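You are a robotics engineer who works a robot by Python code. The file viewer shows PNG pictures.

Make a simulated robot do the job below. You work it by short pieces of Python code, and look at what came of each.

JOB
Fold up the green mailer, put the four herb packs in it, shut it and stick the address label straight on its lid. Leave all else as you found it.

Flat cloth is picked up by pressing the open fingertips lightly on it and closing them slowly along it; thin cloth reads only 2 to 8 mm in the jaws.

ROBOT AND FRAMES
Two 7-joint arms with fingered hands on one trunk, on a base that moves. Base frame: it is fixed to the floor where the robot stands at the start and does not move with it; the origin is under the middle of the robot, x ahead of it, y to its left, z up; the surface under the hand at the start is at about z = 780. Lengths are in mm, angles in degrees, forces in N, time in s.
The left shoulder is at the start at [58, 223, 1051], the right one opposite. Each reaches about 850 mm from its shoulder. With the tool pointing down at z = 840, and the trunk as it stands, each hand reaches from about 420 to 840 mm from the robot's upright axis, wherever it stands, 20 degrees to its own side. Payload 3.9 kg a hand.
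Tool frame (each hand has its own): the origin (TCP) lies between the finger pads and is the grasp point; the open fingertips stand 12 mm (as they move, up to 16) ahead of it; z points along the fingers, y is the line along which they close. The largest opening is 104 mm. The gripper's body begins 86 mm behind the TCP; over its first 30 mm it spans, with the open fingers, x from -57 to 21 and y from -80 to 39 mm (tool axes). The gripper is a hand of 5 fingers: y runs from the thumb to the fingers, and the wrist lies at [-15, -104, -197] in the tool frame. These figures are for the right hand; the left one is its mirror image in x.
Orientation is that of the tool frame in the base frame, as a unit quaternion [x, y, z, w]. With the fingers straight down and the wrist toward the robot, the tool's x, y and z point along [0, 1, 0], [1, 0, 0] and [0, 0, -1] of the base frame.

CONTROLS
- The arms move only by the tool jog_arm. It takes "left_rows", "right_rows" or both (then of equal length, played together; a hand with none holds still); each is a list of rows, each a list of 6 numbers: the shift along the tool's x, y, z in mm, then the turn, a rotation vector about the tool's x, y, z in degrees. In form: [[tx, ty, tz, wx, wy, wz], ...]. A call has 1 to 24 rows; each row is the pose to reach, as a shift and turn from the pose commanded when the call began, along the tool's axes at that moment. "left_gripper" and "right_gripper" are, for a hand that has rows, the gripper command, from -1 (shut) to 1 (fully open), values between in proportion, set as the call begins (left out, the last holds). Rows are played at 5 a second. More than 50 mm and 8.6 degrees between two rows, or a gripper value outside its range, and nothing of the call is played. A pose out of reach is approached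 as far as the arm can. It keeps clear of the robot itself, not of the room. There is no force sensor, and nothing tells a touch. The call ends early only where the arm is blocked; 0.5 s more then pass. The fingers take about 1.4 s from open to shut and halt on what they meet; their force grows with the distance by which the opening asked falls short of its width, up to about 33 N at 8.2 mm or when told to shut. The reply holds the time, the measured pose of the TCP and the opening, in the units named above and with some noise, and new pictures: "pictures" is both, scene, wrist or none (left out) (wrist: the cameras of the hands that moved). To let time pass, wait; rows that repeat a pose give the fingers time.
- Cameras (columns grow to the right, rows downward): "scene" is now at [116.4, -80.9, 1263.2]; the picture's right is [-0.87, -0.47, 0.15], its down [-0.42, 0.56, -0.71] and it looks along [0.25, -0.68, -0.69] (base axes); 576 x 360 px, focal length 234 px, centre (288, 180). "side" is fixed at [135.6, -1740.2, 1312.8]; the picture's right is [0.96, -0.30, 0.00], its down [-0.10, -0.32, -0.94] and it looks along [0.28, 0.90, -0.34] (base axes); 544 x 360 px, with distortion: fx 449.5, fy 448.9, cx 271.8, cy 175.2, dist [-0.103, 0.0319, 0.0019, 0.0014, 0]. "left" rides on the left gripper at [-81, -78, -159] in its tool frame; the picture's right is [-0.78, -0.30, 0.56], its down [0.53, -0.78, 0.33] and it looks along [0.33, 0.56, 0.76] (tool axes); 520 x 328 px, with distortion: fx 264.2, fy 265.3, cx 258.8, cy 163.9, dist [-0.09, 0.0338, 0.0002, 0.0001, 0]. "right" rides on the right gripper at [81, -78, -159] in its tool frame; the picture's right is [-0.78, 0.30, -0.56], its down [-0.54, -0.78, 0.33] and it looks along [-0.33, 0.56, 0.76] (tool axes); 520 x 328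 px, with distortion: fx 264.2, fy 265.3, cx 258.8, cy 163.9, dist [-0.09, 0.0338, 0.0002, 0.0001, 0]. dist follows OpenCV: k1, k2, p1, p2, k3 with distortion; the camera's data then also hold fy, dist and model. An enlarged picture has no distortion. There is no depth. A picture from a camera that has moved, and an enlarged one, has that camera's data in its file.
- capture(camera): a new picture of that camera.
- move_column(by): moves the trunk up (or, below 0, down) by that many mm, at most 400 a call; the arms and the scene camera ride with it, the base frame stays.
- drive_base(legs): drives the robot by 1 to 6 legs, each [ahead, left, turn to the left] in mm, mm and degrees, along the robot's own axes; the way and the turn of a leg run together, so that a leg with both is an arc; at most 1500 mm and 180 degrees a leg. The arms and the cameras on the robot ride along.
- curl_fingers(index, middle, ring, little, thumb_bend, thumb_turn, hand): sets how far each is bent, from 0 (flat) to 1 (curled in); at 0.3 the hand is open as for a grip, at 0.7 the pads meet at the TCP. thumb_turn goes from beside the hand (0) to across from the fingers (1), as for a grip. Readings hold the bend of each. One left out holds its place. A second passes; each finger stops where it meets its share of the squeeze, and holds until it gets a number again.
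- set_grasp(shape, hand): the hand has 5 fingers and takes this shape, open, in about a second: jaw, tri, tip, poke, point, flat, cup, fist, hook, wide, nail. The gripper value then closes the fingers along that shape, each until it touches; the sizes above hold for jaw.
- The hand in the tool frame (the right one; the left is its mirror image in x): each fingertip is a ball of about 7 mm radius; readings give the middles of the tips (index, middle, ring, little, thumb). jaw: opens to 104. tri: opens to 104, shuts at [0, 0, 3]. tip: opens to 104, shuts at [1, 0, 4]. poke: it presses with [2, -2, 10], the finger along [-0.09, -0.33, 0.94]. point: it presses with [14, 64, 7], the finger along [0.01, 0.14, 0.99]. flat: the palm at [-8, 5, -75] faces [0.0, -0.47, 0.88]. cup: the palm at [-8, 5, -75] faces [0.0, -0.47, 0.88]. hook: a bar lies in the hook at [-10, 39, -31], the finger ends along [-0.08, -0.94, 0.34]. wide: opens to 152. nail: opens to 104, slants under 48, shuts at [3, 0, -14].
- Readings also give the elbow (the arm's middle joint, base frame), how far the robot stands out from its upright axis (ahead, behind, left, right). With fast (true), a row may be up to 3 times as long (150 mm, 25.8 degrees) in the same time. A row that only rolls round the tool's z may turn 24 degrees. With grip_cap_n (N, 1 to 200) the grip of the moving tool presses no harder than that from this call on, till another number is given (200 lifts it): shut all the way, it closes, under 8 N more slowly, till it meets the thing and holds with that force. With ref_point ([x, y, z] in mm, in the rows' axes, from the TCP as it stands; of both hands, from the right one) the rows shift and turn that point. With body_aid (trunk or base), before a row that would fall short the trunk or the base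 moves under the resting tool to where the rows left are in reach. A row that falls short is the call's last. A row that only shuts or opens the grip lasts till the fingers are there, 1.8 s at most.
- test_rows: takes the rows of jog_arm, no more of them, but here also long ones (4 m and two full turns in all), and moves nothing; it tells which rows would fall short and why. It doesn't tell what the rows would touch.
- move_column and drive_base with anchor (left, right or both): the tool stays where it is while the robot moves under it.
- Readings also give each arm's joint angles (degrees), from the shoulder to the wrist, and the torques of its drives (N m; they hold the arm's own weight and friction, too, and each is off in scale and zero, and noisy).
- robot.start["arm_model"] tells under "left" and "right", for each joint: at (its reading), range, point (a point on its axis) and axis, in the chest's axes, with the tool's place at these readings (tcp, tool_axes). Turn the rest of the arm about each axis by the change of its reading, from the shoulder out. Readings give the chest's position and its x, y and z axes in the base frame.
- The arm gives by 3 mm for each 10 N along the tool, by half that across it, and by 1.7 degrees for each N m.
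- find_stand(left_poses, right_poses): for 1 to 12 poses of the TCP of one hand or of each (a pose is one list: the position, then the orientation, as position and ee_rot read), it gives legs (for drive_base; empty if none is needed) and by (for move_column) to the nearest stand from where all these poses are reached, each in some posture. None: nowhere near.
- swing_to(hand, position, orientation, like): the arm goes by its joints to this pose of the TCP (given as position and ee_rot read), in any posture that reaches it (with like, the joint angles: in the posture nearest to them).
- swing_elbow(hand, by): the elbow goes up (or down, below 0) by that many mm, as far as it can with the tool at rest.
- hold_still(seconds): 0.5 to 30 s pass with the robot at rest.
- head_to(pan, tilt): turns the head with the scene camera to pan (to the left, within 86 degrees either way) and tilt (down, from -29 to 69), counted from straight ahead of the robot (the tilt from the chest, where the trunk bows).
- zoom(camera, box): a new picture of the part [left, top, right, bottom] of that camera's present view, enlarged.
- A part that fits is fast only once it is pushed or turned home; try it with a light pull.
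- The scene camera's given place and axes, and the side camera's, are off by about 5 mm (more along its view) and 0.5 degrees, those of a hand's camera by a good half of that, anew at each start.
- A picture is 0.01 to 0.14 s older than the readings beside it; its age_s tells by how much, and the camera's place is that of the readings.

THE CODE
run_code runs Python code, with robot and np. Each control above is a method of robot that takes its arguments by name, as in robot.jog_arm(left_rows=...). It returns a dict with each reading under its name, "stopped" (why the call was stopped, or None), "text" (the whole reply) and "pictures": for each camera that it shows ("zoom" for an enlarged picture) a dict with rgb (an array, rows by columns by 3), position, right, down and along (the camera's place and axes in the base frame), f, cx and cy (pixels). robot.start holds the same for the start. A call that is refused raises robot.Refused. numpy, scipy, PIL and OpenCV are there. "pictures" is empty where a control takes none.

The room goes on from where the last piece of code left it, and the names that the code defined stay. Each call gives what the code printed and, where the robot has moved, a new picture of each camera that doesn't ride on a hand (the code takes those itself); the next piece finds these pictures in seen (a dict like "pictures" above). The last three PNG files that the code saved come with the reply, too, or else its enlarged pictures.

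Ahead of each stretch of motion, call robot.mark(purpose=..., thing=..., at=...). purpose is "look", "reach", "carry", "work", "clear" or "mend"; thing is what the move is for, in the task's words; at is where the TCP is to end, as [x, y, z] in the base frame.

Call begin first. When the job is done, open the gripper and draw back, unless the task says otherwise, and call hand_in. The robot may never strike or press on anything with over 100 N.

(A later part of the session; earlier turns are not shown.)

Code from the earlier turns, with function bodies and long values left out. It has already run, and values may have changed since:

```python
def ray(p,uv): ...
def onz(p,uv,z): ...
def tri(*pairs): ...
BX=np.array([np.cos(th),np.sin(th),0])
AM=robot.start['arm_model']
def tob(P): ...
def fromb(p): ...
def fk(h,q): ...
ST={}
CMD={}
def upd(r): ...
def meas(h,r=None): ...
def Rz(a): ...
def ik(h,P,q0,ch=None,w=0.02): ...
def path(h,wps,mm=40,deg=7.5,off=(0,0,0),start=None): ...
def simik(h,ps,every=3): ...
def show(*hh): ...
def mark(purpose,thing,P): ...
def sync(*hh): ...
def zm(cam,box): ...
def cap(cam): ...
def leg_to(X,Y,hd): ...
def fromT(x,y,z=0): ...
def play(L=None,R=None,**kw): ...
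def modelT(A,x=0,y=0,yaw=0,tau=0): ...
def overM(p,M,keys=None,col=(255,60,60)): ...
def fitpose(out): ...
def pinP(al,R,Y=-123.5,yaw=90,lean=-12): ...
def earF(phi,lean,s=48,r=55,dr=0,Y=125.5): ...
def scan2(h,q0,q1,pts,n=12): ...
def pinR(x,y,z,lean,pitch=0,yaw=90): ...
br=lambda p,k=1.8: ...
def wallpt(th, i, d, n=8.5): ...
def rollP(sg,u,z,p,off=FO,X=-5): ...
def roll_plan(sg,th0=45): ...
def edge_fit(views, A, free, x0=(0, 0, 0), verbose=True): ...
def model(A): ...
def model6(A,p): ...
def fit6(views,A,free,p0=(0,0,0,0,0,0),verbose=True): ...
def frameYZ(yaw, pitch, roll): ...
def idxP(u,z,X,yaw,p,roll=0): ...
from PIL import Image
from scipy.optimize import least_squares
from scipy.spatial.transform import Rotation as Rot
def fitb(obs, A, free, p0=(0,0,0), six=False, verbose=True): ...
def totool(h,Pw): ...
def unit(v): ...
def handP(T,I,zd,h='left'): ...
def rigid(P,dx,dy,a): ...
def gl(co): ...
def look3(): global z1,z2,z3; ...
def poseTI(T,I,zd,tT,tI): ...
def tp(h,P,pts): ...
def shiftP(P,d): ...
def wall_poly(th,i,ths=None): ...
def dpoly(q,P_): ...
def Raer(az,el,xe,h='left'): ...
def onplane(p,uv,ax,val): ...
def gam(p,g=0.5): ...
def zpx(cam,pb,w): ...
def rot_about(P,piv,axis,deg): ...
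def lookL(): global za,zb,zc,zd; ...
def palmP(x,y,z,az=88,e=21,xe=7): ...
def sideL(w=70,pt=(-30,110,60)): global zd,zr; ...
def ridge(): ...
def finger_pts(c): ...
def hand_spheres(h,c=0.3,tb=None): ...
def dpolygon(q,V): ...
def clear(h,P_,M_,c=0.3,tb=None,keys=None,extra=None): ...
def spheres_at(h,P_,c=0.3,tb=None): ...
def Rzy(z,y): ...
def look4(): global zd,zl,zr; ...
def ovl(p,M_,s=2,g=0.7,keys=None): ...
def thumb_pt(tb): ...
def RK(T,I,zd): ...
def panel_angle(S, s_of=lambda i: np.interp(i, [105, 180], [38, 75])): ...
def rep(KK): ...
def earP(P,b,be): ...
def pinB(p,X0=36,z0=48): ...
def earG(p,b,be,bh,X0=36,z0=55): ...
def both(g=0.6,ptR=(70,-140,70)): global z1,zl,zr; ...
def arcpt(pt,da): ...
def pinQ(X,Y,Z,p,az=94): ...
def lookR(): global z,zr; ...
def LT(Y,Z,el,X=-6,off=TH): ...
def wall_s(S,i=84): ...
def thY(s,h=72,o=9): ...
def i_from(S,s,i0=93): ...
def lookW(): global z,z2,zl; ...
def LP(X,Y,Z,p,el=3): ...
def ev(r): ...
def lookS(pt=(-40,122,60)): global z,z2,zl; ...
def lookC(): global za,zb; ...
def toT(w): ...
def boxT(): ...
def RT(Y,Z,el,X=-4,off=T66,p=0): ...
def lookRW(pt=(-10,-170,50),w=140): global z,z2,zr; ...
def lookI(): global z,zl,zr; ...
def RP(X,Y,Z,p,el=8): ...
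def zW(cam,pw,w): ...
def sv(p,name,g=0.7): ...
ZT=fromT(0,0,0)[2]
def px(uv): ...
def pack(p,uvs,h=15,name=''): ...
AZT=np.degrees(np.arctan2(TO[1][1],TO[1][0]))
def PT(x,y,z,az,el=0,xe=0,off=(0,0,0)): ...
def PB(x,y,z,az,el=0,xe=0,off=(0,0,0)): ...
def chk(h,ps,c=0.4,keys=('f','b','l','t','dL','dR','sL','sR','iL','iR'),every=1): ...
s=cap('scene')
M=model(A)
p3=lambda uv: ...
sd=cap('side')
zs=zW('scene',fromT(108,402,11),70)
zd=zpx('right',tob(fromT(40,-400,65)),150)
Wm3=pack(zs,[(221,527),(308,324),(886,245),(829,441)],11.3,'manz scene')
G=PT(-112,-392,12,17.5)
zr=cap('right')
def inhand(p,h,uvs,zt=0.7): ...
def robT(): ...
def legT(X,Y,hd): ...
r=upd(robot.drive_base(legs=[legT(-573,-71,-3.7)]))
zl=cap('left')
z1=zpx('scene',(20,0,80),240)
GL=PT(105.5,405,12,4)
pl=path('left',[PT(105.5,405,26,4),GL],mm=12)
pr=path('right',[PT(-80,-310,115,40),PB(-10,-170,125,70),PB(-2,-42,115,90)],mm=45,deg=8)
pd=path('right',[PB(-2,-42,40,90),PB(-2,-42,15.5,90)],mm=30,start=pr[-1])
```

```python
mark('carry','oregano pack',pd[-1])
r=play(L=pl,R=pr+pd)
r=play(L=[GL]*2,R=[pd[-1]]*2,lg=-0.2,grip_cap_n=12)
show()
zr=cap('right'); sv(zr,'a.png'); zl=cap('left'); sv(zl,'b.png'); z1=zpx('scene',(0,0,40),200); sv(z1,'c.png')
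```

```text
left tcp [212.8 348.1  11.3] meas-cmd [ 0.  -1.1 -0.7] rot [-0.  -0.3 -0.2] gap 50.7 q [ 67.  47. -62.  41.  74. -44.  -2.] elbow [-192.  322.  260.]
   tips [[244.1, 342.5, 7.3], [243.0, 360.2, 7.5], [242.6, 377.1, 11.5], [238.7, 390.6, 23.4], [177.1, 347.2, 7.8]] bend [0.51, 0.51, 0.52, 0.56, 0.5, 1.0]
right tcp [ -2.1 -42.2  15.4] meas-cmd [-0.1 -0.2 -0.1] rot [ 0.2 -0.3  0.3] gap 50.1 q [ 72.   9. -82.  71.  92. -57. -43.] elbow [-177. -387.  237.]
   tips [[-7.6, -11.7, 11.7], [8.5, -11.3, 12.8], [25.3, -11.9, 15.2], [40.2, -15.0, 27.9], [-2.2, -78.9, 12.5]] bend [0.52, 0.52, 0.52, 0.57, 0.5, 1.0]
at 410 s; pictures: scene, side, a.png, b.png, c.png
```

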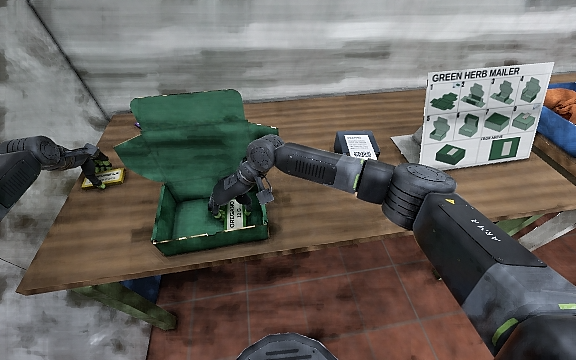

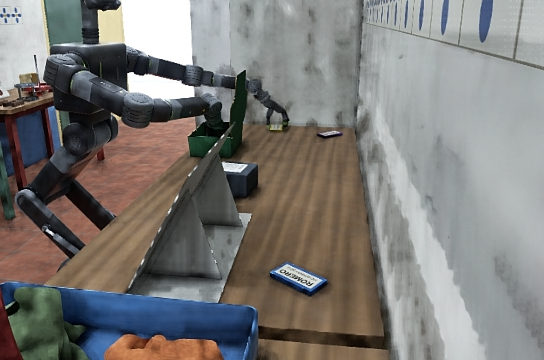

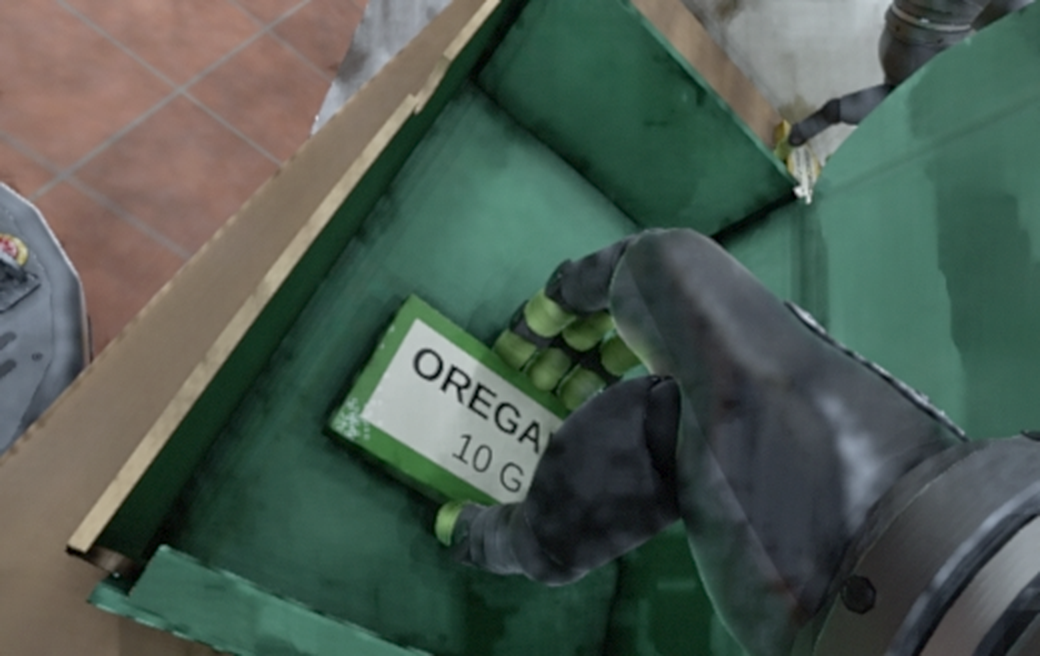

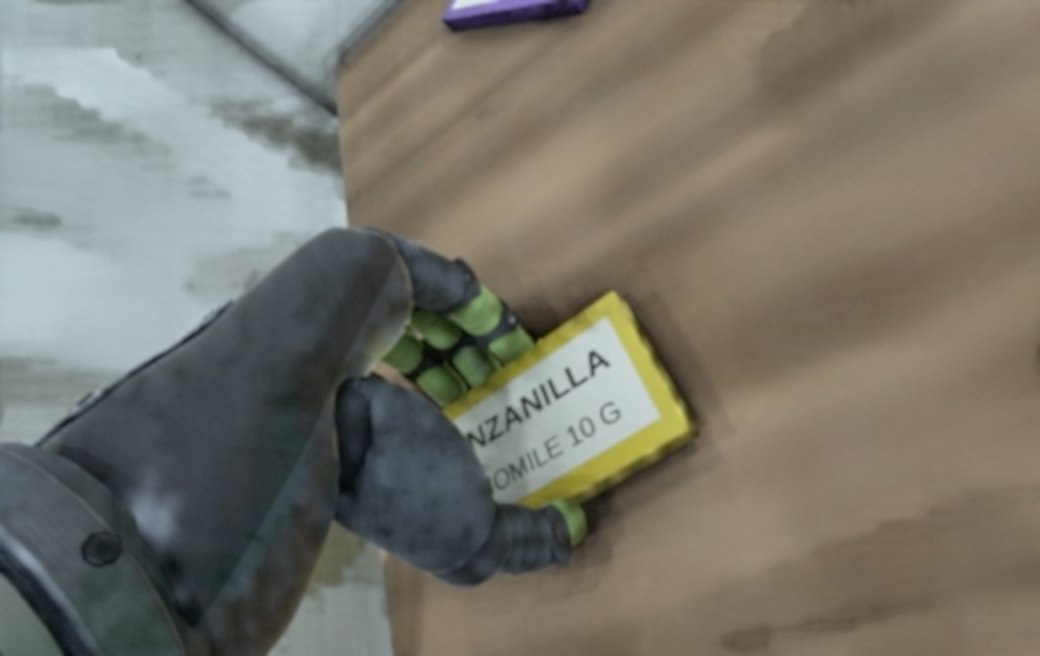

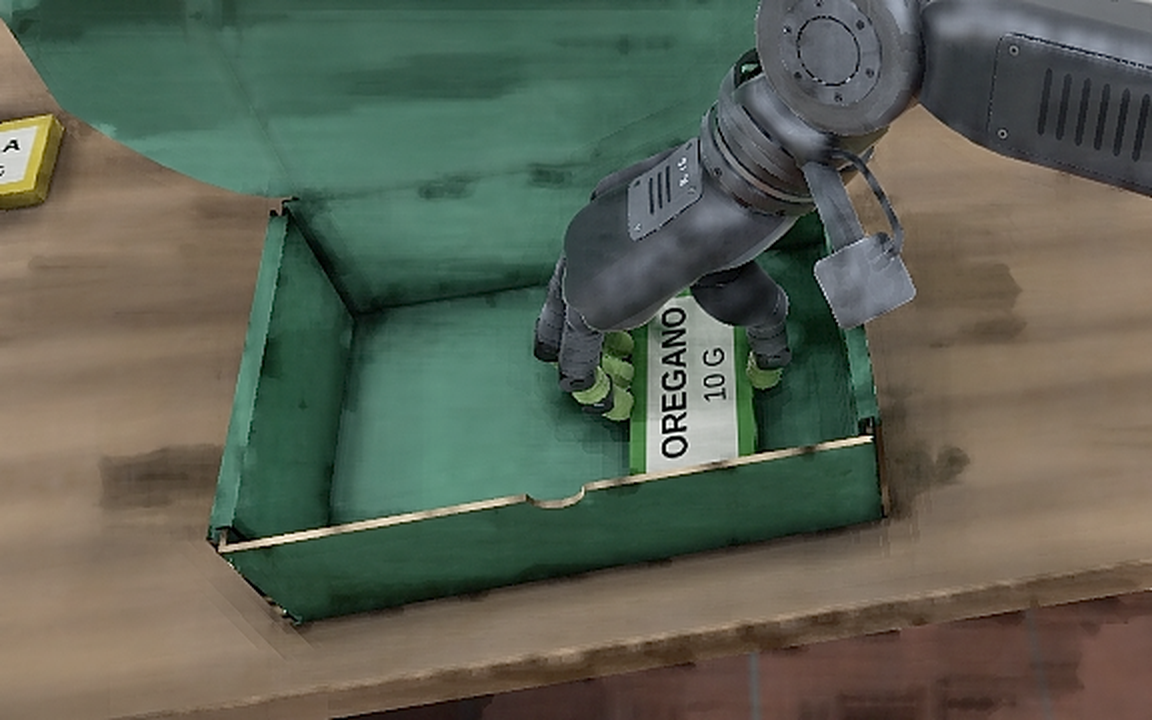

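```python
def armpts(h,ps,q=None,ch=None):
    q=ST[h+'_joint angles'] if q is None else q; out=[]
    for P in ps:
        q,e,pts=ik(h,P,q,ch); out.append((q,e,np.array([toT(fromb(p)) for p in pts])))
    return out
def seg(a,b,n=8): return [a+(b-a)*t for t in np.linspace(0,1,n)]
def dpart(p): return np.hypot(max(0,-352-p[0]),max(0,518-p[1]))
def partchk(ps,**k):
    o=armpts('left',ps,**k)
    print([ (round(min(dpart(p) for p in seg(T[2],T[3])+seg(T[3],T[5]))),round(e)) for q,e,T in o]); return o
for wps in ([PT(105.5,405,30,4),PT(70,395,100,0),PT(-30,340,125,-25),PB(-15,170,125,-65),PB(-2,42,115,-90)],
            [PT(105.5,405,30,4),PT(60,390,100,0),PT(-40,300,120,-10),PB(-10,130,120,-50),PB(-2,42,115,-90)]):
    pl=path('left',wps,mm=45,deg=8); o=partchk(pl); chk('left',pl,0.5); print(len(pl))
```

```text
[(105, 0), (107, 0), (103, 0), (88, 0), (80, 0), (73, 0), (70, 0), (72, 0), (74, 0), (77, 0), (79, 0), (82, 0), (80, 0), (87, 0), (105, 0), (128, 0)]
16
[(105, 0), (109, 0), (96, 0), (84, 0), (79, 0), (79, 0), (79, 0), (81, 0), (83, 0), (85, 0), (83, 0), (81, 0), (80, 0), (84, 0), (95, 0), (110, 0), (127, 0)]
7 [ 49. 226. 120.] {'dL': (8, 2), 'Z': (108, 5)}
8 [ 34. 202. 120.] {'dL': (4, 8), 'Z': (108, 5)}
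9 [ 19. 178. 120.] {'dL': (3, 22), 'Z': (108, 5)}
17
at 410 s; pictures: none, as the robot has not moved
```

```python
pl=path('left',[PT(105.5,405,30,4),PT(60,392,100,0),PT(-45,320,120,-15),PB(-18,160,120,-52),PB(-2,42,115,-90)],mm=45,deg=8)
pd=path('left',[PB(-2,42,40,-90),PB(-2,42,15,-90)],mm=30,start=pl[-1])
o=partchk(pl+pd); chk('left',pl+pd,0.5)
P0=CMD['right']
pr=[P0,P0]+path('right',[PB(-2,-42,35,90),PB(-6,-48,120,88),PB(-20,-200,160,65),PT(-135,-400,200,35)],mm=45,deg=8)
chk('right',pr,0.42); simik('right',pr,4)
n=max(len(pl),len(pr)); dm=[]
for i in range(n):
    a=spheres_at('left',pl[min(i,len(pl)-1)],0.5); b=spheres_at('right',pr[min(i,len(pr)-1)],0.42)
    dm.append(round(float((np.linalg.norm(a[:,None,:3]-b[None,:,:3],axis=2)-a[:,3,None]-b[None,:,3]).min())))
print(dm)
if min(dm)>20:
    mark('carry','manzanilla pack',pd[-1])
    r=play(L=pl+pd,R=pr,rg=0.38)
    show()
    zl=cap('left'); sv(zl,'b.png'); z1=zpx('scene',(0,0,40),200); sv(z1,'c.png')
```

```text
[(105, 0), (108, 0), (96, 0), (81, 0), (75, 0), (76, 0), (78, 0), (81, 0), (83, 0), (84, 0), (86, 0), (82, 0), (80, 0), (90, 0), (107, 0), (127, 0), (128, 0), (129, 0), (132, 0), (135, 0)]
19 [-2. 42. 15.] {'Z': (4, 5)}
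0 [ -2. -42.  16.] {'Z': (4, 5)}
1 [ -2. -42.  16.] {'Z': (4, 5)}
0 [ 72.   9. -82.  70.  93. -57. -43.] 0.0 elbow [-175. -382.  239.] wrist [  13. -147.  213.]
4 [ 81.  12. -79.  80.  95. -64. -32.] 0.0 elbow [-164. -403.  291.] wrist [   5. -153.  317.]
8 [ 83.  39. -76. 103.  90. -62. -10.] 0.0 elbow [-234. -539.  315.] wrist [ -51. -301.  357.]
12 [ 83.  65. -72. 112.  91. -62.  -4.] 0.0 elbow [-353. -624.  337.] wrist [-112. -447.  384.]
14 [ 84.  76. -71. 111.  94. -62.  -4.] 0.0 elbow [-410. -642.  348.] wrist [-139. -515.  397.]
[268, 276, 278, 247, 225, 248, 275, 303, 313, 329, 346, 364, 383, 404, 425, 402]
left tcp [-2.6 42.  16.8] meas-cmd [-0.6 -0.   1.8] rot [ 0.1 -0.3 -0.1] gap 49.5 q [ 59.  51. -67.  93.  98. -62. -54.] elbow [-219.  343.  239.]
   tips [[-9.1, 10.8, 12.6], [8.6, 11.5, 12.9], [24.0, 11.3, 17.4], [39.0, 14.7, 29.0], [-2.5, 77.7, 13.5]] bend [0.51, 0.52, 0.52, 0.57, 0.5, 1.0]
right tcp [ -59.9 -445.1  197.6] meas-cmd [-0.8  0.6 -2.4] rot [ 0.1 -0.1  0.1] gap 70.8 q [ 84.  75. -72. 112.  93. -62.  -3.] elbow [-410. -645.  348.]
   tips [[-27.5, -417.5, 193.8], [-17.6, -430.4, 194.3], [-8.6, -444.5, 197.9], [1.2, -456.1, 209.8], [-97.8, -470.0, 195.3]] bend [0.43, 0.43, 0.43, 0.42, 0.42, 0.99]
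at 415 s; pictures: scene, side, b.png, c.png
```

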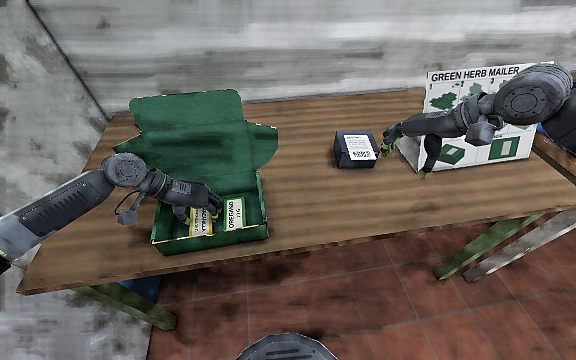

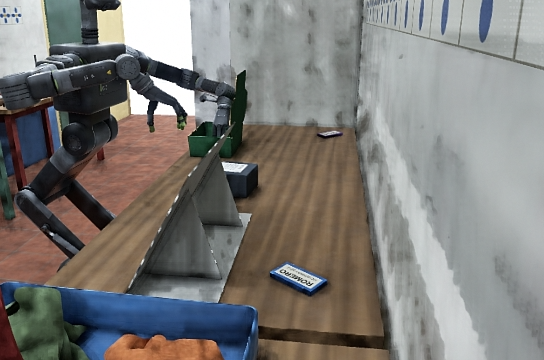

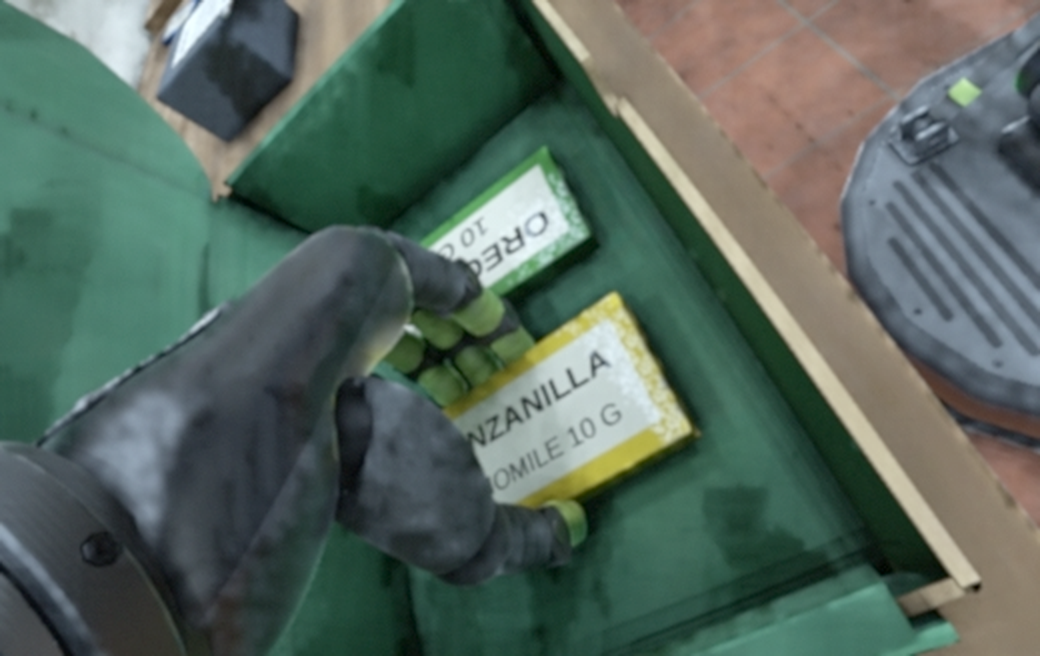

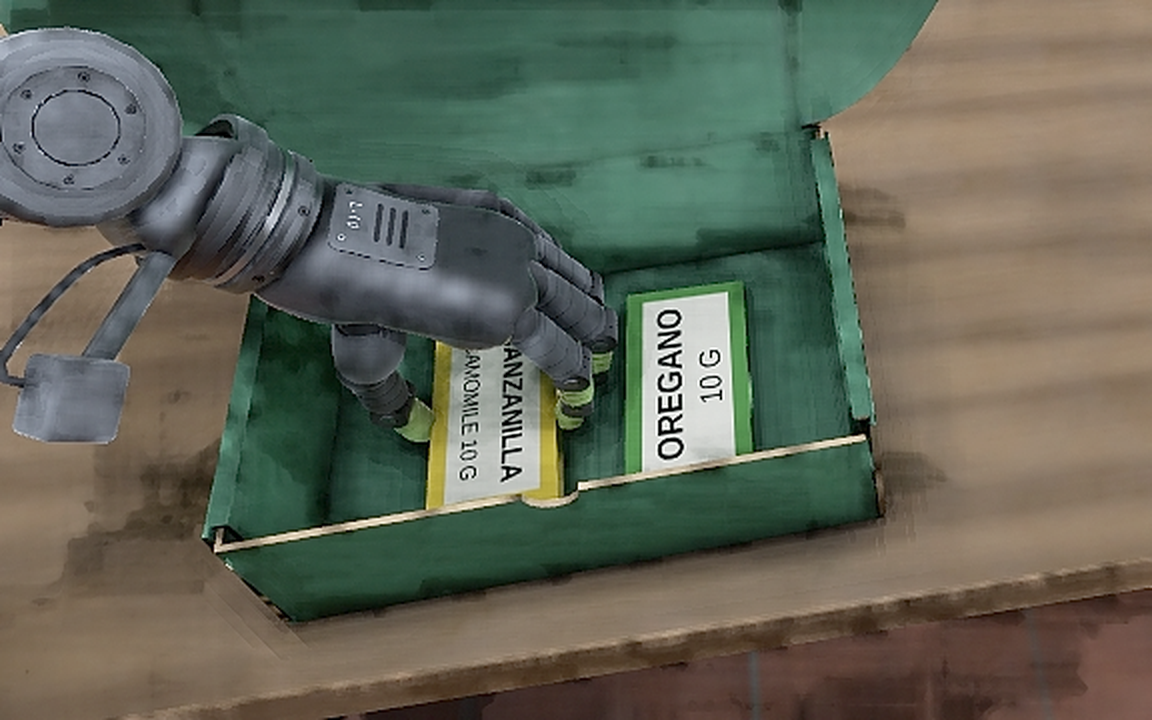

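```python
def carry(P,s0,s1):
    """pose P riding from stand s0 to s1 (TO x,y,hd)"""
    a=fromT(s0[0],s0[1],0); b=fromT(s1[0],s1[1],0); Q=Rz(s1[2]-s0[2]); return (b+Q@(P[0]-a),Q@P[1])
S0=robT(); S1=(-335,-10,-12)
GT=PT(367,328.5,12.3,-46,0,7)
print('index side lower?',[toT(GT[0]+GT[1]@np.array(v)).round(1) for v in [(-6,33,4),(11,33,4),(0,-36,3),(15,-104,-197)]])
PRE=carry(PT(360,333,70,-46,0,7),S1,S0); print(toT(PRE[0]))
P0=CMD['left']
pl=[P0,P0]+path('left',[PB(-2,42,35,-90),PB(-8,50,120,-86),PB(-18,190,125,-60),PT(0,350,110,-42),PRE],mm=45,deg=8)
o=partchk(pl); chk('left',pl,0.42); print(o[-1][0].round(),o[-1][2].round())
o=armpts('left',[carry(GT,S1,S0)],q=o[-1][0]); print(o[0][0].round(),o[0][1])
print(legT(*S1))
```

```text
index side lower? [array([386. , 301. ,   7.6]), array([398.1, 312.7,   9.7]), array([342.3, 354.7,   9.3]), array([288.2, 397. , 209.7])]
[ 66.90624646 370.63490535  70.        ]
[(136, 0), (136, 0), (134, 0), (124, 0), (117, 0), (95, 0), (82, 0), (84, 0), (83, 0), (77, 0), (74, 0), (76, 0), (83, 0), (89, 0), (91, 0)]
0 [-2. 42. 15.] {'Z': (4, 5)}
1 [-2. 42. 15.] {'Z': (4, 5)}
9 [ 13. 217. 121.] {'dL': (11, 22), 'Z': (110, 5)}
[ 70.  56. -62.  53.  96. -56. -49.] [[-530.   83.  357.]
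 [-525.  152.  356.]
 [-469.  230.  334.]
 [-323.  399.  283.]
 [-227.  421.  275.]
 [ -21.  427.  268.]
 [   8.  411.  224.]]
[ 65.  50. -61.  45.  98. -52. -55.] 0.003833592473367093
[226.2265986289189, 90.89848640762591, -8.3]
at 415 s; pictures: none, as the robot has not moved
```

```python
pl=[P0,P0]+path('left',[PB(-2,42,35,-90),PB(-8,50,120,-86),PB(-24,195,125,-60),PT(-25,345,110,-40),PRE],mm=45,deg=8)
o=partchk(pl); chk('left',pl,0.42)
mark('clear','manzanilla pack',pl[5])
r=play(L=pl[:6],lg=0.38)
mark('reach','tomillo pack',PT(360,333,70,-46))
r=play(L=pl[6:],lg=0.62)
print(toT(ST['left_elbow']))
r=upd(robot.drive_base(legs=[legT(*S1)])); sync('left','right'); print(r['stopped'],robT(),toT(CMD['left'][0]),toT(CMD['right'][0]),toT(ST['left_elbow']))
zl=cap('left'); sv(zl,'a.png')
```

```text
[(136, 0), (136, 0), (134, 0), (124, 0), (117, 0), (94, 0), (82, 0), (85, 0), (85, 0), (79, 0), (74, 0), (71, 0), (72, 0), (83, 0), (92, 0), (91, 0)]
0 [-2. 42. 15.] {'Z': (4, 5)}
1 [-2. 42. 15.] {'Z': (4, 5)}
[-324.88527425  394.38014026  281.8       ]
None (np.float64(-334.8), np.float64(-11.0), np.float64(-12.4)) [361.5145524  331.15729649  68.9       ] [  47.992819   -400.53983531  197.        ] [-23.73437596 412.92350713 281.4       ]
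at 423 s; pictures: scene, side, a.png
```

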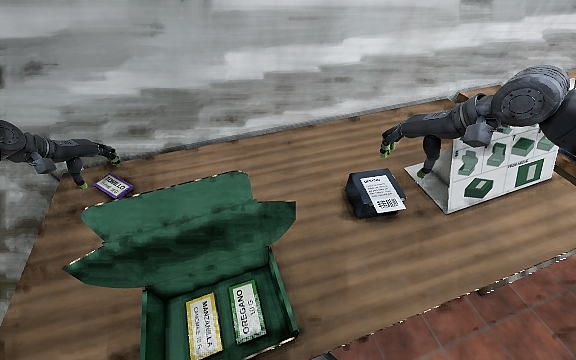

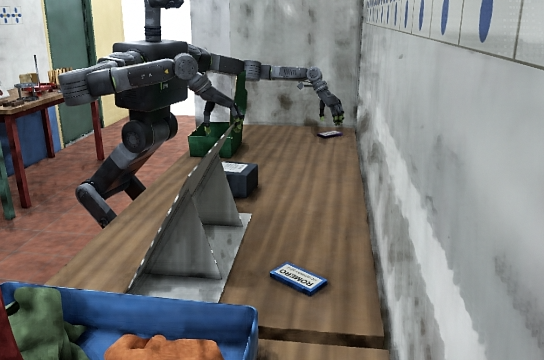

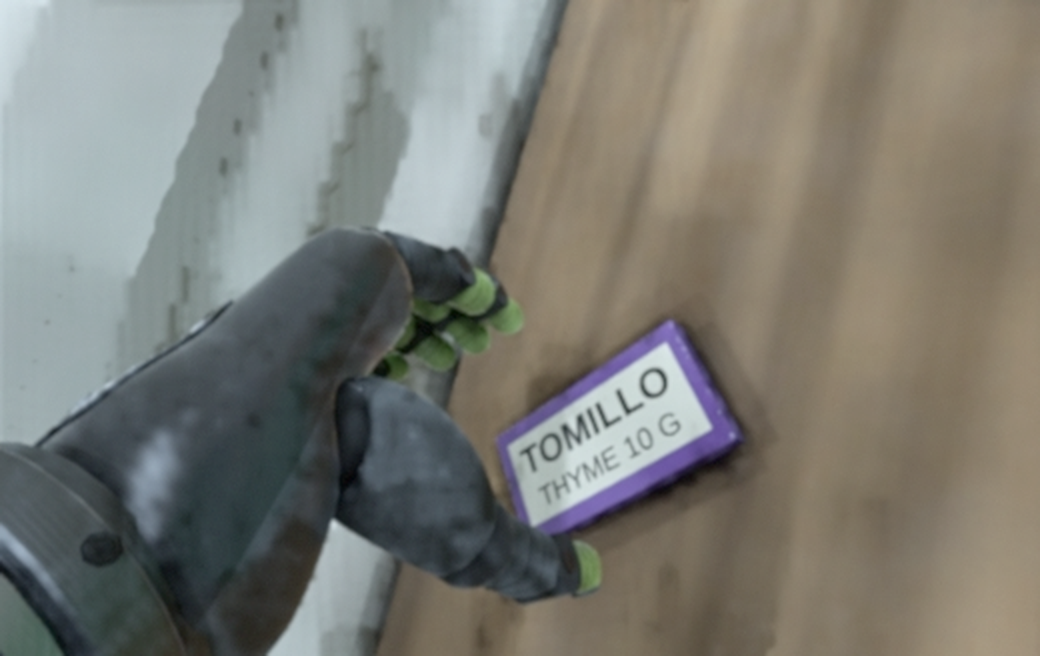

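```python
c3=[toT(onz(zl,px(uv),ZT+11.3)).round(1) for uv in [(672,319),(740,436),(498,440)]]; print(c3,(c3[1]+c3[2])/2,np.degrees(np.arctan2(*(c3[0]-c3[1])[1::-1])),np.degrees(np.arctan2(*(c3[0]-c3[2])[1::-1])))
ZD2=zW('scene',fromT(75,-400,60),90); sv(ZD2,'b.png',0.9)
ZB2=zpx('scene',(0,0,50),220); sv(ZB2,'c.png',0.55)
ct=(c3[1]+c3[2])/2
GT=PT(ct[0],ct[1],12.3,-46,0,6)
mark('reach','tomillo pack',GT)
r=play(L=path('left',[PT(ct[0],ct[1],26,-46,0,6),GT],mm=25))
r=play(L=[GT]*2,lg=-0.2,grip_cap_n=12)
show('left')
mark('carry','tomillo pack',PT(360,333,100,-46))
r=play(L=path('left',[PT(ct[0],ct[1],26,-46,0,6),PT(360,333,100,-46,0,6)],mm=35))
show('left'); zl=cap('left'); sv(zl,'a.png')
```

```text
[array([343. , 271.9,  11.3]), array([303.1, 313.4,  11.3]), array([422.1, 347.7,  11.3])] [362.6  330.55  11.3 ] -46.126061961822565 -136.2204485170111
left tcp [464.5 261.6  12.6] meas-cmd [-2.3 -3.1  0.3] rot [ 0.2 -0.   0. ] gap 50.9 q [ 63.  51. -56.  46.  96. -54. -55.] elbow [ 89. 343. 256.]
   tips [[480.6, 234.2, 7.8], [494.2, 245.3, 9.9], [505.4, 256.9, 15.3], [513.4, 268.0, 29.3], [440.5, 287.5, 9.6]] bend [0.51, 0.51, 0.52, 0.56, 0.5, 1.0]
left tcp [463.3 266.5  98.6] meas-cmd [-1.  -0.9 -1.4] rot [ 0.2 -0.   0. ] gap 50.3 q [ 71.  56. -59.  54.  94. -61. -47.] elbow [ 86. 367. 291.]
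   tips [[479.4, 239.1, 93.8], [493.0, 250.1, 95.9], [504.2, 261.7, 101.3], [512.2, 272.9, 115.3], [440.9, 292.5, 96.8]] bend [0.51, 0.51, 0.52, 0.56, 0.52, 1.0]
at 427 s; pictures: scene, side, b.png, c.png, a.png
```

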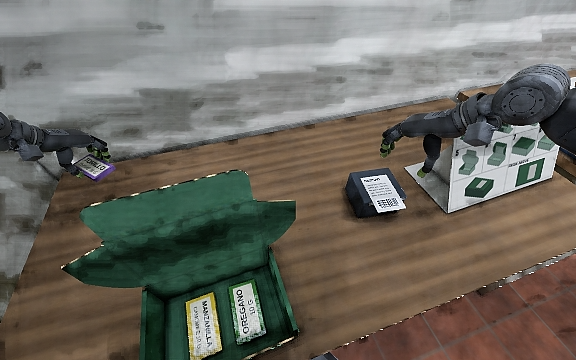

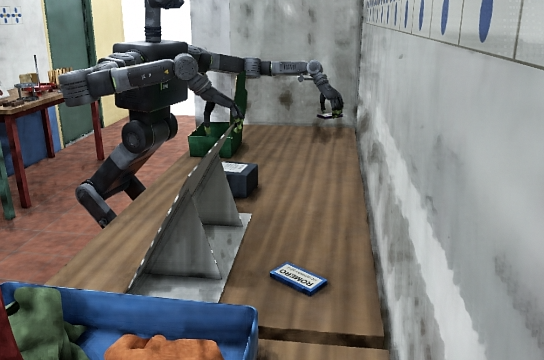

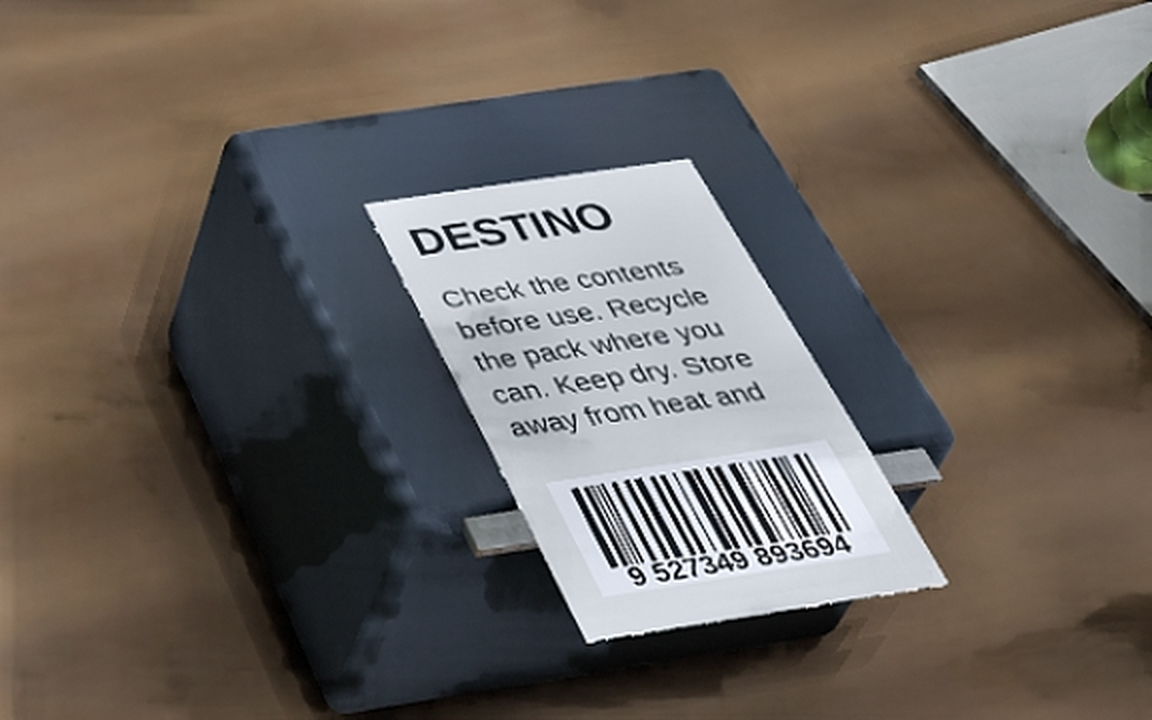

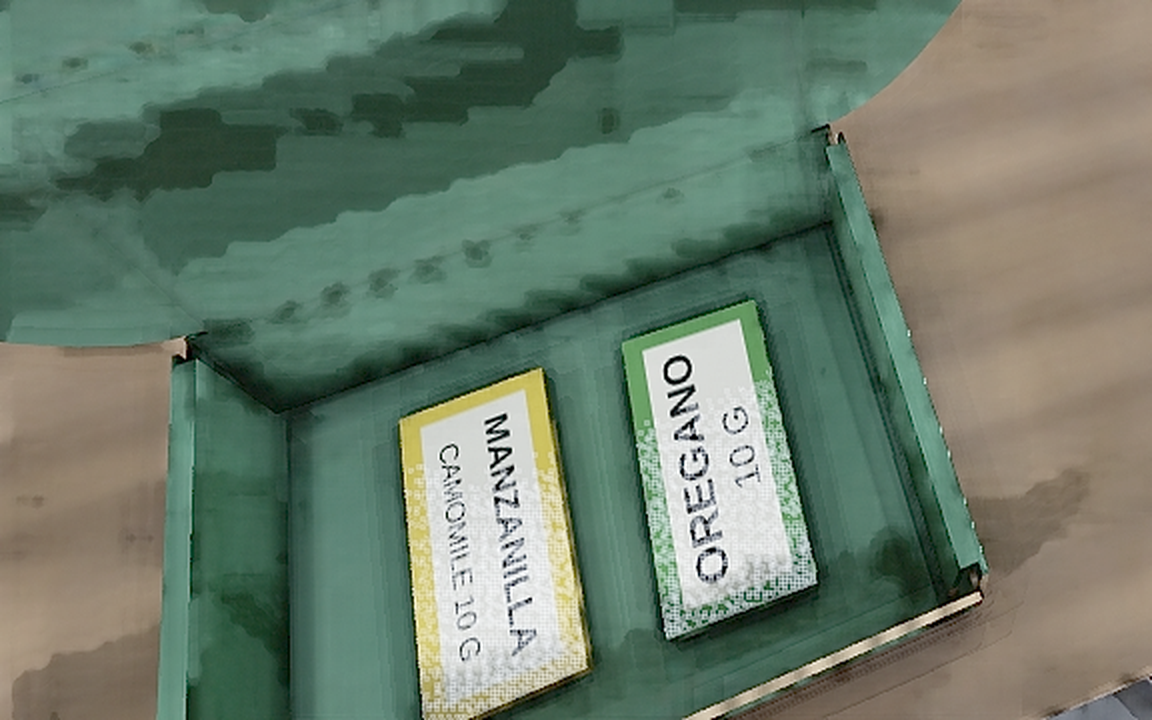

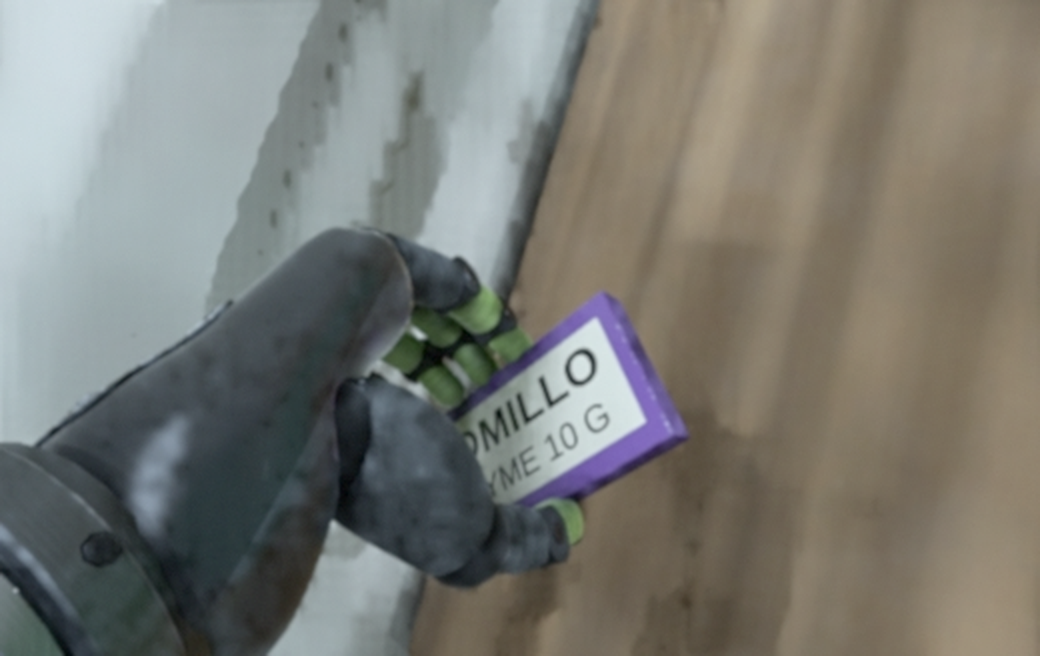

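```python
print(inhand(zl,'left',[(604,292),(684,433),(470,397)],zt=-3))
S0=(-590,-75,-3.7)
mark('carry','tomillo pack',PB(-2,42,28,-90))
r=upd(robot.drive_base(legs=[legT(*S0)])); sync('left','right'); print(r['stopped'],robT(),toT(CMD['left'][0]),toT(CMD['right'][0]),toT(ST['left_elbow']))
pl=path('left',[PT(-35,325,120,-42,0,6),PB(-24,185,125,-62,0,6),PB(-2,43,115,-90,0,6)],mm=45,deg=8)
pd=path('left',[PB(-2,43,50,-90,0,6),PB(-2,43,28.5,-90,0,6)],mm=30,start=pl[-1])
o=partchk(pl+pd); chk('left',pl+pd,0.5)
z1=zpx('scene',(0,0,40),200); Image.fromarray(ovl(z1,M,keys=['f','b','l','sL','sR','dL','dR'])).save('c.png')
```

```text
[array([-49.2,  28.7,  -3. ]), array([-51.5, -29.6,  -3. ]), array([17. , 22.2, -3. ])]
None (np.float64(-587.7), np.float64(-78.0), np.float64(-3.4)) [ 47.44729095 368.96477312  96.8       ] [-146.04795717 -401.25200088  197.        ] [-344.17100413  393.89990804  291.7       ]
[(100, 0), (89, 0), (82, 0), (85, 0), (91, 0), (98, 0), (97, 0), (94, 0), (105, 0), (128, 0), (129, 0), (131, 0), (133, 0), (135, 0)]
at 429 s; pictures: scene, side, c.png
```

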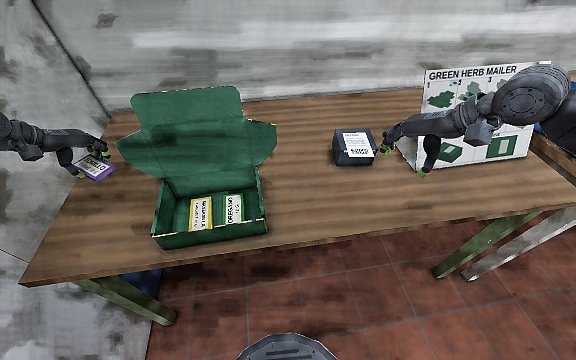

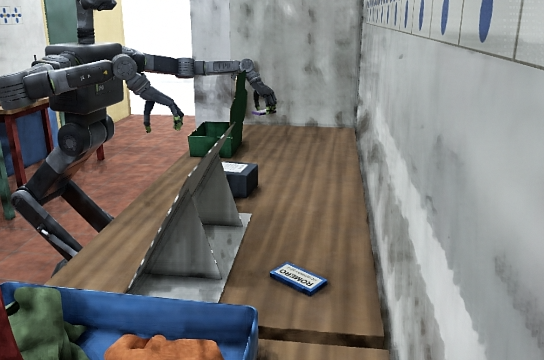

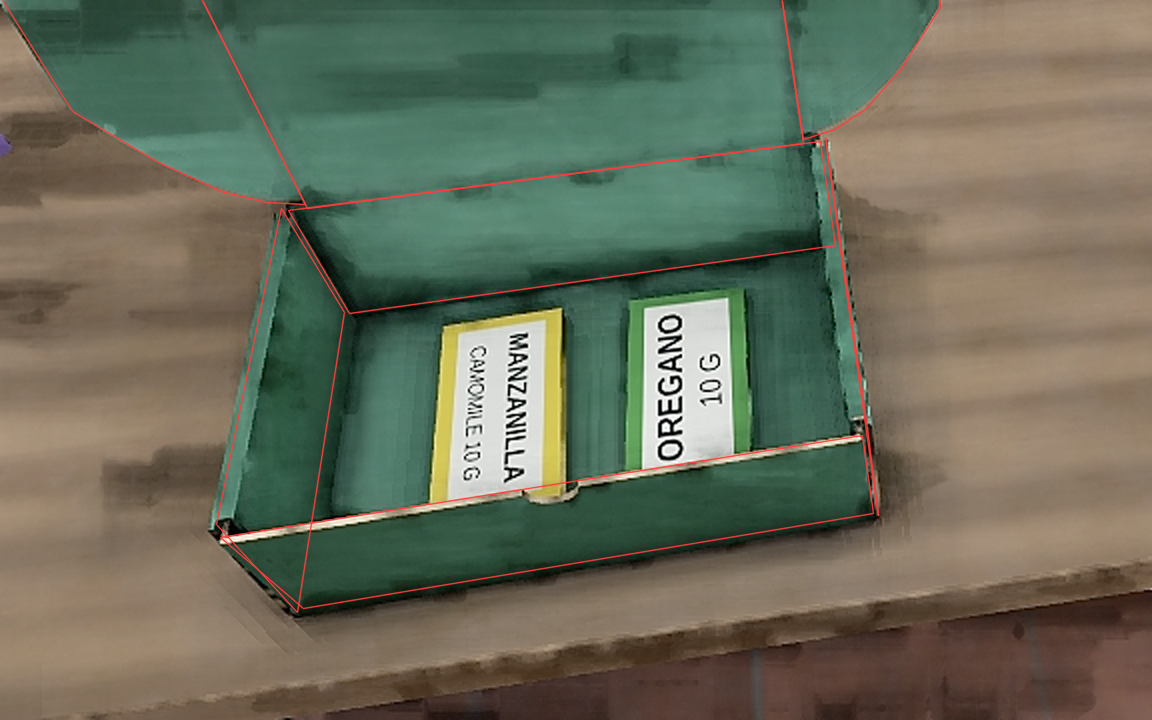

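```python
BL=toT(onz(s,p3((1228,484)),ZT)); BR=toT(onz(sd,p3((383,878)),ZT)); print(BL,BR,toT(onz(sd,p3((755,641)),ZT)),toT(onz(sd,p3((660,905)),ZT)))
zc=zW('side',fromT(140,-1011,260),60); sv(zc,'a.png',0.9)
CARD=np.array([[-12,-590,0],[129,-580,266],[147,-1014,266],[5,-1024,0]],float)
def chest_at(X,Y,hd,dz=130,bow=0,dx=-25):
    R=Rz(hd+AZT)@Rot.from_euler('y',bow,degrees=True).as_matrix(); p=fromT(X,Y,0)+Rz(hd+AZT)@np.array([dx,0,0]); p[2]=1142.6+dz; return p,R
def iksw(h,P,q0,ch,up):
    c,C=ch; p=C.T@(P[0]-c); R=C.T@P[1]; rg=np.array(AM[h]['range'])
    def f(q):
        a,b,pts,_=fk(h,q); S,E,W=[c+C@pts[i] for i in(1,3,5)]; u=unit(W-S); e=(E-S)-u*((E-S)@u); zz=unit(np.array([0,0,1.])-u*u[2]); yy=np.cross(u,zz)*(1 if h=='right' else -1)
        return np.r_[a-p,Rot.from_matrix(b@R.T).as_rotvec()*300,0.3*(np.degrees(np.arctan2(e@zz,e@yy))-up)]
    so=least_squares(f,np.clip(q0,rg[:,0]+.1,rg[:,1]-.1),bounds=(rg[:,0],rg[:,1]),max_nfev=80)
    pts=fk(h,so.x)[2]; return so.x,np.linalg.norm(so.fun[:6]),np.array([toT(c+C@x) for x in pts])
def dcard(T): return min(dpolygon(np.array(seg(T[2],T[3],12)+seg(T[3],T[5],24)),CARD))
for (X,Y,hd) in [(-290,-690,0),(-290,-690,20),(-260,-680,20),(-290,-720,30),(-260,-660,10)]:
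  for pp in (0,8):
    G=PT(331,-893,12.5,57,0,pp)
    for up in (0,45,80):
        q,e,T=iksw('right',G,np.array([70,30,-75,50,90,-55,-20.]),chest_at(X,Y,hd),up)
        print((X,Y,hd),pp,up,q.round(),round(e,1),'S',T[1].round(),'E',T[3].round(),'W',T[5].round(),'card',round(dcard(T)))
```

```text
[ -17.82581072 -590.49837942    0.        ] [  -9.72594605 -991.49992789    0.        ] [ 169.30359664 -573.51860009    0.        ] [ 185.05822461 -990.23326451    0.        ]
(-290, -690, 0) 0 0 [  65.   10. -113.    7.  158.  -50.  -86.] 2.9 S [-276. -910.  493.] E [  15. -951.  346.] W [ 283. -988.  211.] card 14
(-290, -690, 0) 0 45 [  66.   11. -120.   10.  164.  -49.  -86.] 3.0 S [-276. -910.  493.] E [  16. -956.  350.] W [ 283. -988.  211.] card 15
(-290, -690, 0) 0 80 [  66.   12. -120.   12.  164.  -48.  -85.] 3.5 S [-276. -910.  493.] E [  17. -962.  353.] W [ 283. -987.  212.] card 17
(-290, -690, 0) 8 0 [  65.   11. -118.    7.  164.  -55.  -83.] 22.7 S [-276. -910.  493.] E [  15. -956.  348.] W [ 284. -997.  215.] card 16
(-290, -690, 0) 8 45 [  65.   11. -118.    8.  164.  -55.  -82.] 22.7 S [-276. -910.  493.] E [  16. -958.  350.] W [ 284. -997.  215.] card 17
(-290, -690, 0) 8 80 [  66.   12. -119.    9.  164.  -55.  -82.] 22.8 S [-276. -910.  493.] E [  16. -960.  351.] W [ 284. -997.  215.] card 18
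(-290, -690, 20) 0 0 [ 44.  52. -65.  57. 108. -38. -57.] 0.0 S [-202. -892.  493.] E [   29. -1073.   344.] W [ 287. -989.  210.] card 24
(-290, -690, 20) 0 45 [  72.   51. -121.   57.  164.  -25.  -83.] 0.2 S [-201. -892.  493.] E [   74. -1053.   416.] W [ 287. -989.  210.] card 57
(-290, -690, 20) 0 80 [  72.   51. -122.   57.  164.  -24.  -83.] 1.0 S [-201. -892.  493.] E [   74. -1053.   417.] W [ 287. -988.  210.] card 58
(-290, -690, 20) 8 0 [ 48.  48. -67.  45. 119. -47. -65.] 0.0 S [-202. -892.  493.] E [   44. -1051.   343.] W [  310. -1004.   206.] card 27
(-290, -690, 20) 8 45 [  67.   48. -115.   46.  164.  -38.  -81.] 0.2 S [-202. -892.  493.] E [   76. -1039.   396.] W [  310. -1003.   206.] card 57
(-290, -690, 20) 8 80 [  67.   48. -115.   46.  164.  -38.  -81.] 1.0 S [-202. -892.  493.] E [   76. -1039.   396.] W [  309. -1003.   206.] card 57
(-260, -680, 20) 0 0 [ 36.  57. -59.  67. 103. -36. -52.] 0.0 S [-172. -882.  493.] E [   34. -1090.   344.] W [ 287. -989.  210.] card 31
(-260, -680, 20) 0 45 [  74.   56. -124.   67.  164.  -20.  -84.] 0.1 S [-171. -882.  493.] E [   92. -1068.   428.] W [ 287. -989.  210.] card 68
(-260, -680, 20) 0 80 [  74.   56. -124.   67.  164.  -20.  -84.] 1.0 S [-171. -882.  493.] E [   92. -1067.   429.] W [ 287. -988.  210.] card 68
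(-260, -680, 20) 8 0 [ 40.  54. -61.  57. 115. -45. -60.] 0.0 S [-172. -882.  493.] E [   48. -1074.   342.] W [  310. -1004.   206.] card 37
(-260, -680, 20) 8 45 [  69.   54. -118.   57.  164.  -33.  -81.] 0.2 S [-172. -882.  493.] E [   93. -1058.   411.] W [  310. -1004.   206.] card 71
(-260, -680, 20) 8 80 [  69.   54. -118.   57.  164.  -33.  -81.] 0.9 S [-172. -882.  493.] E [   94. -1058.   412.] W [  310. -1003.   206.] card 71
(-290, -720, 30) 0 0 [ 23.  61. -45.  69.  99. -35. -47.] 0.0 S [-168. -904.  493.] E [   42. -1108.   344.] W [ 287. -989.  210.] card 40
(-290, -720, 30) 0 45 [  71.   64. -121.   69.  164.  -17.  -82.] 0.1 S [-168. -904.  493.] E [  102. -1081.   432.] W [ 287. -989.  210.] card 73
(-290, -720, 30) 0 80 [  71.   64. -121.   69.  164.  -16.  -82.] 1.0 S [-168. -904.  493.] E [  102. -1081.   432.] W [ 287. -988.  210.] card 74
(-290, -720, 30) 8 0 [ 29.  59. -48.  60. 112. -42. -55.] 0.0 S [-168. -904.  493.] E [   54. -1093.   342.] W [  310. -1004.   206.] card 47
(-290, -720, 30) 8 45 [  65.   62. -113.   60.  164.  -29.  -80.] 0.2 S [-168. -904.  493.] E [  102. -1074.   415.] W [  310. -1004.   206.] card 78
(-290, -720, 30) 8 80 [  65.   62. -113.   60.  164.  -29.  -79.] 0.9 S [-168. -904.  493.] E [  102. -1074.   416.] W [  310. -1003.   206.] card 78
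(-260, -660, 10) 0 0 [ 52.  45. -74.  53. 112. -40. -62.] 0.0 S [-208. -875.  493.] E [   23. -1054.   345.] W [ 287. -989.  210.] card 17
(-260, -660, 10) 0 45 [  73.   42. -123.   53.  164.  -28.  -85.] 0.2 S [-208. -875.  493.] E [   65. -1038.   410.] W [ 287. -989.  210.] card 52
(-260, -660, 10) 0 80 [  74.   42. -124.   53.  164.  -28.  -85.] 1.0 S [-208. -875.  493.] E [   65. -1038.   411.] W [ 287. -988.  210.] card 53
(-260, -660, 10) 8 0 [ 54.  40. -75.  40. 122. -50. -69.] 0.0 S [-208. -875.  493.] E [   41. -1028.   343.] W [  310. -1004.   206.] card 21
(-260, -660, 10) 8 45 [  69.   38. -118.   40.  164.  -43.  -83.] 0.2 S [-208. -875.  493.] E [   68. -1019.   388.] W [  310. -1003.   206.] card 50
(-260, -660, 10) 8 80 [  69.   38. -118.   40.  164.  -42.  -82.] 1.0 S [-208. -875.  493.] E [   68. -1019.   389.] W [  309. -1003.   206.] card 51
at 429 s; pictures: a.png
```

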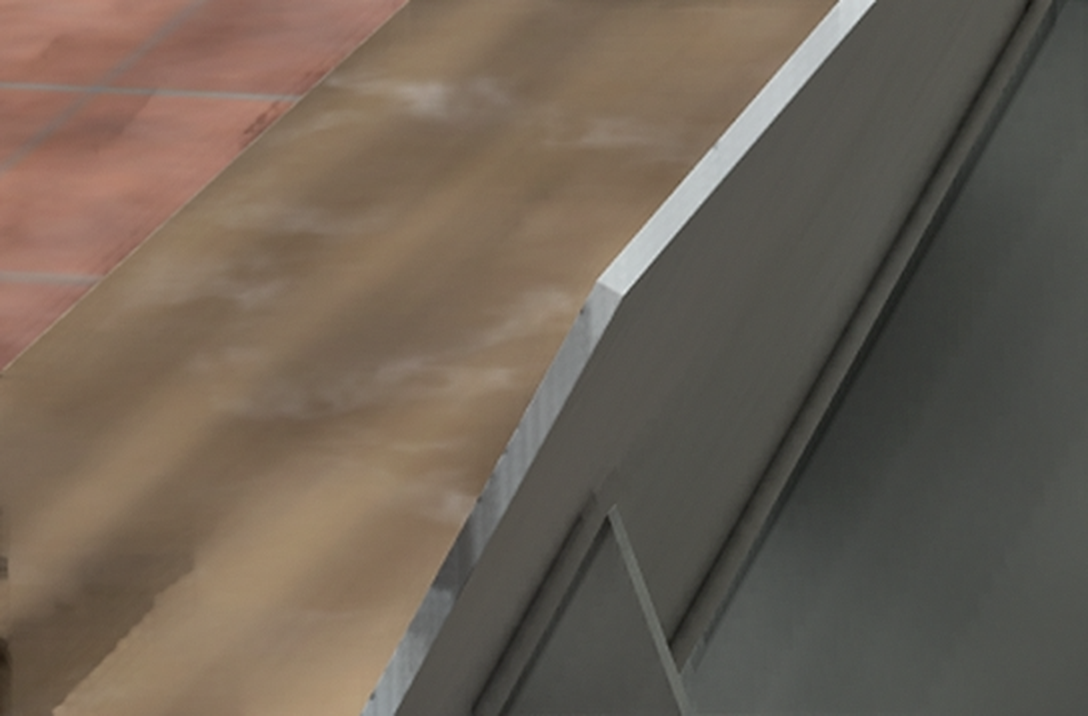

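```python
X,e=tri((s,p3((1610,165))),(zc,px((598,279)))); print(toT(X),e)
zh=zm('side',[0,60,220,300]); sv(zh,'a.png',0.5)
z9=zW('scene',fromT(140,-1000,262),50); sv(z9,'b.png',0.9)
print(robT(),toT(ST['chest position']))
```

```text
[ 141.27611255 -999.53004192  264.89203238] [0.3, 0.3]
(np.float64(-587.7), np.float64(-78.0), np.float64(-3.4)) [-595.15865776  -74.64405759  361.6       ]
at 429 s; pictures: a.png, b.png
```

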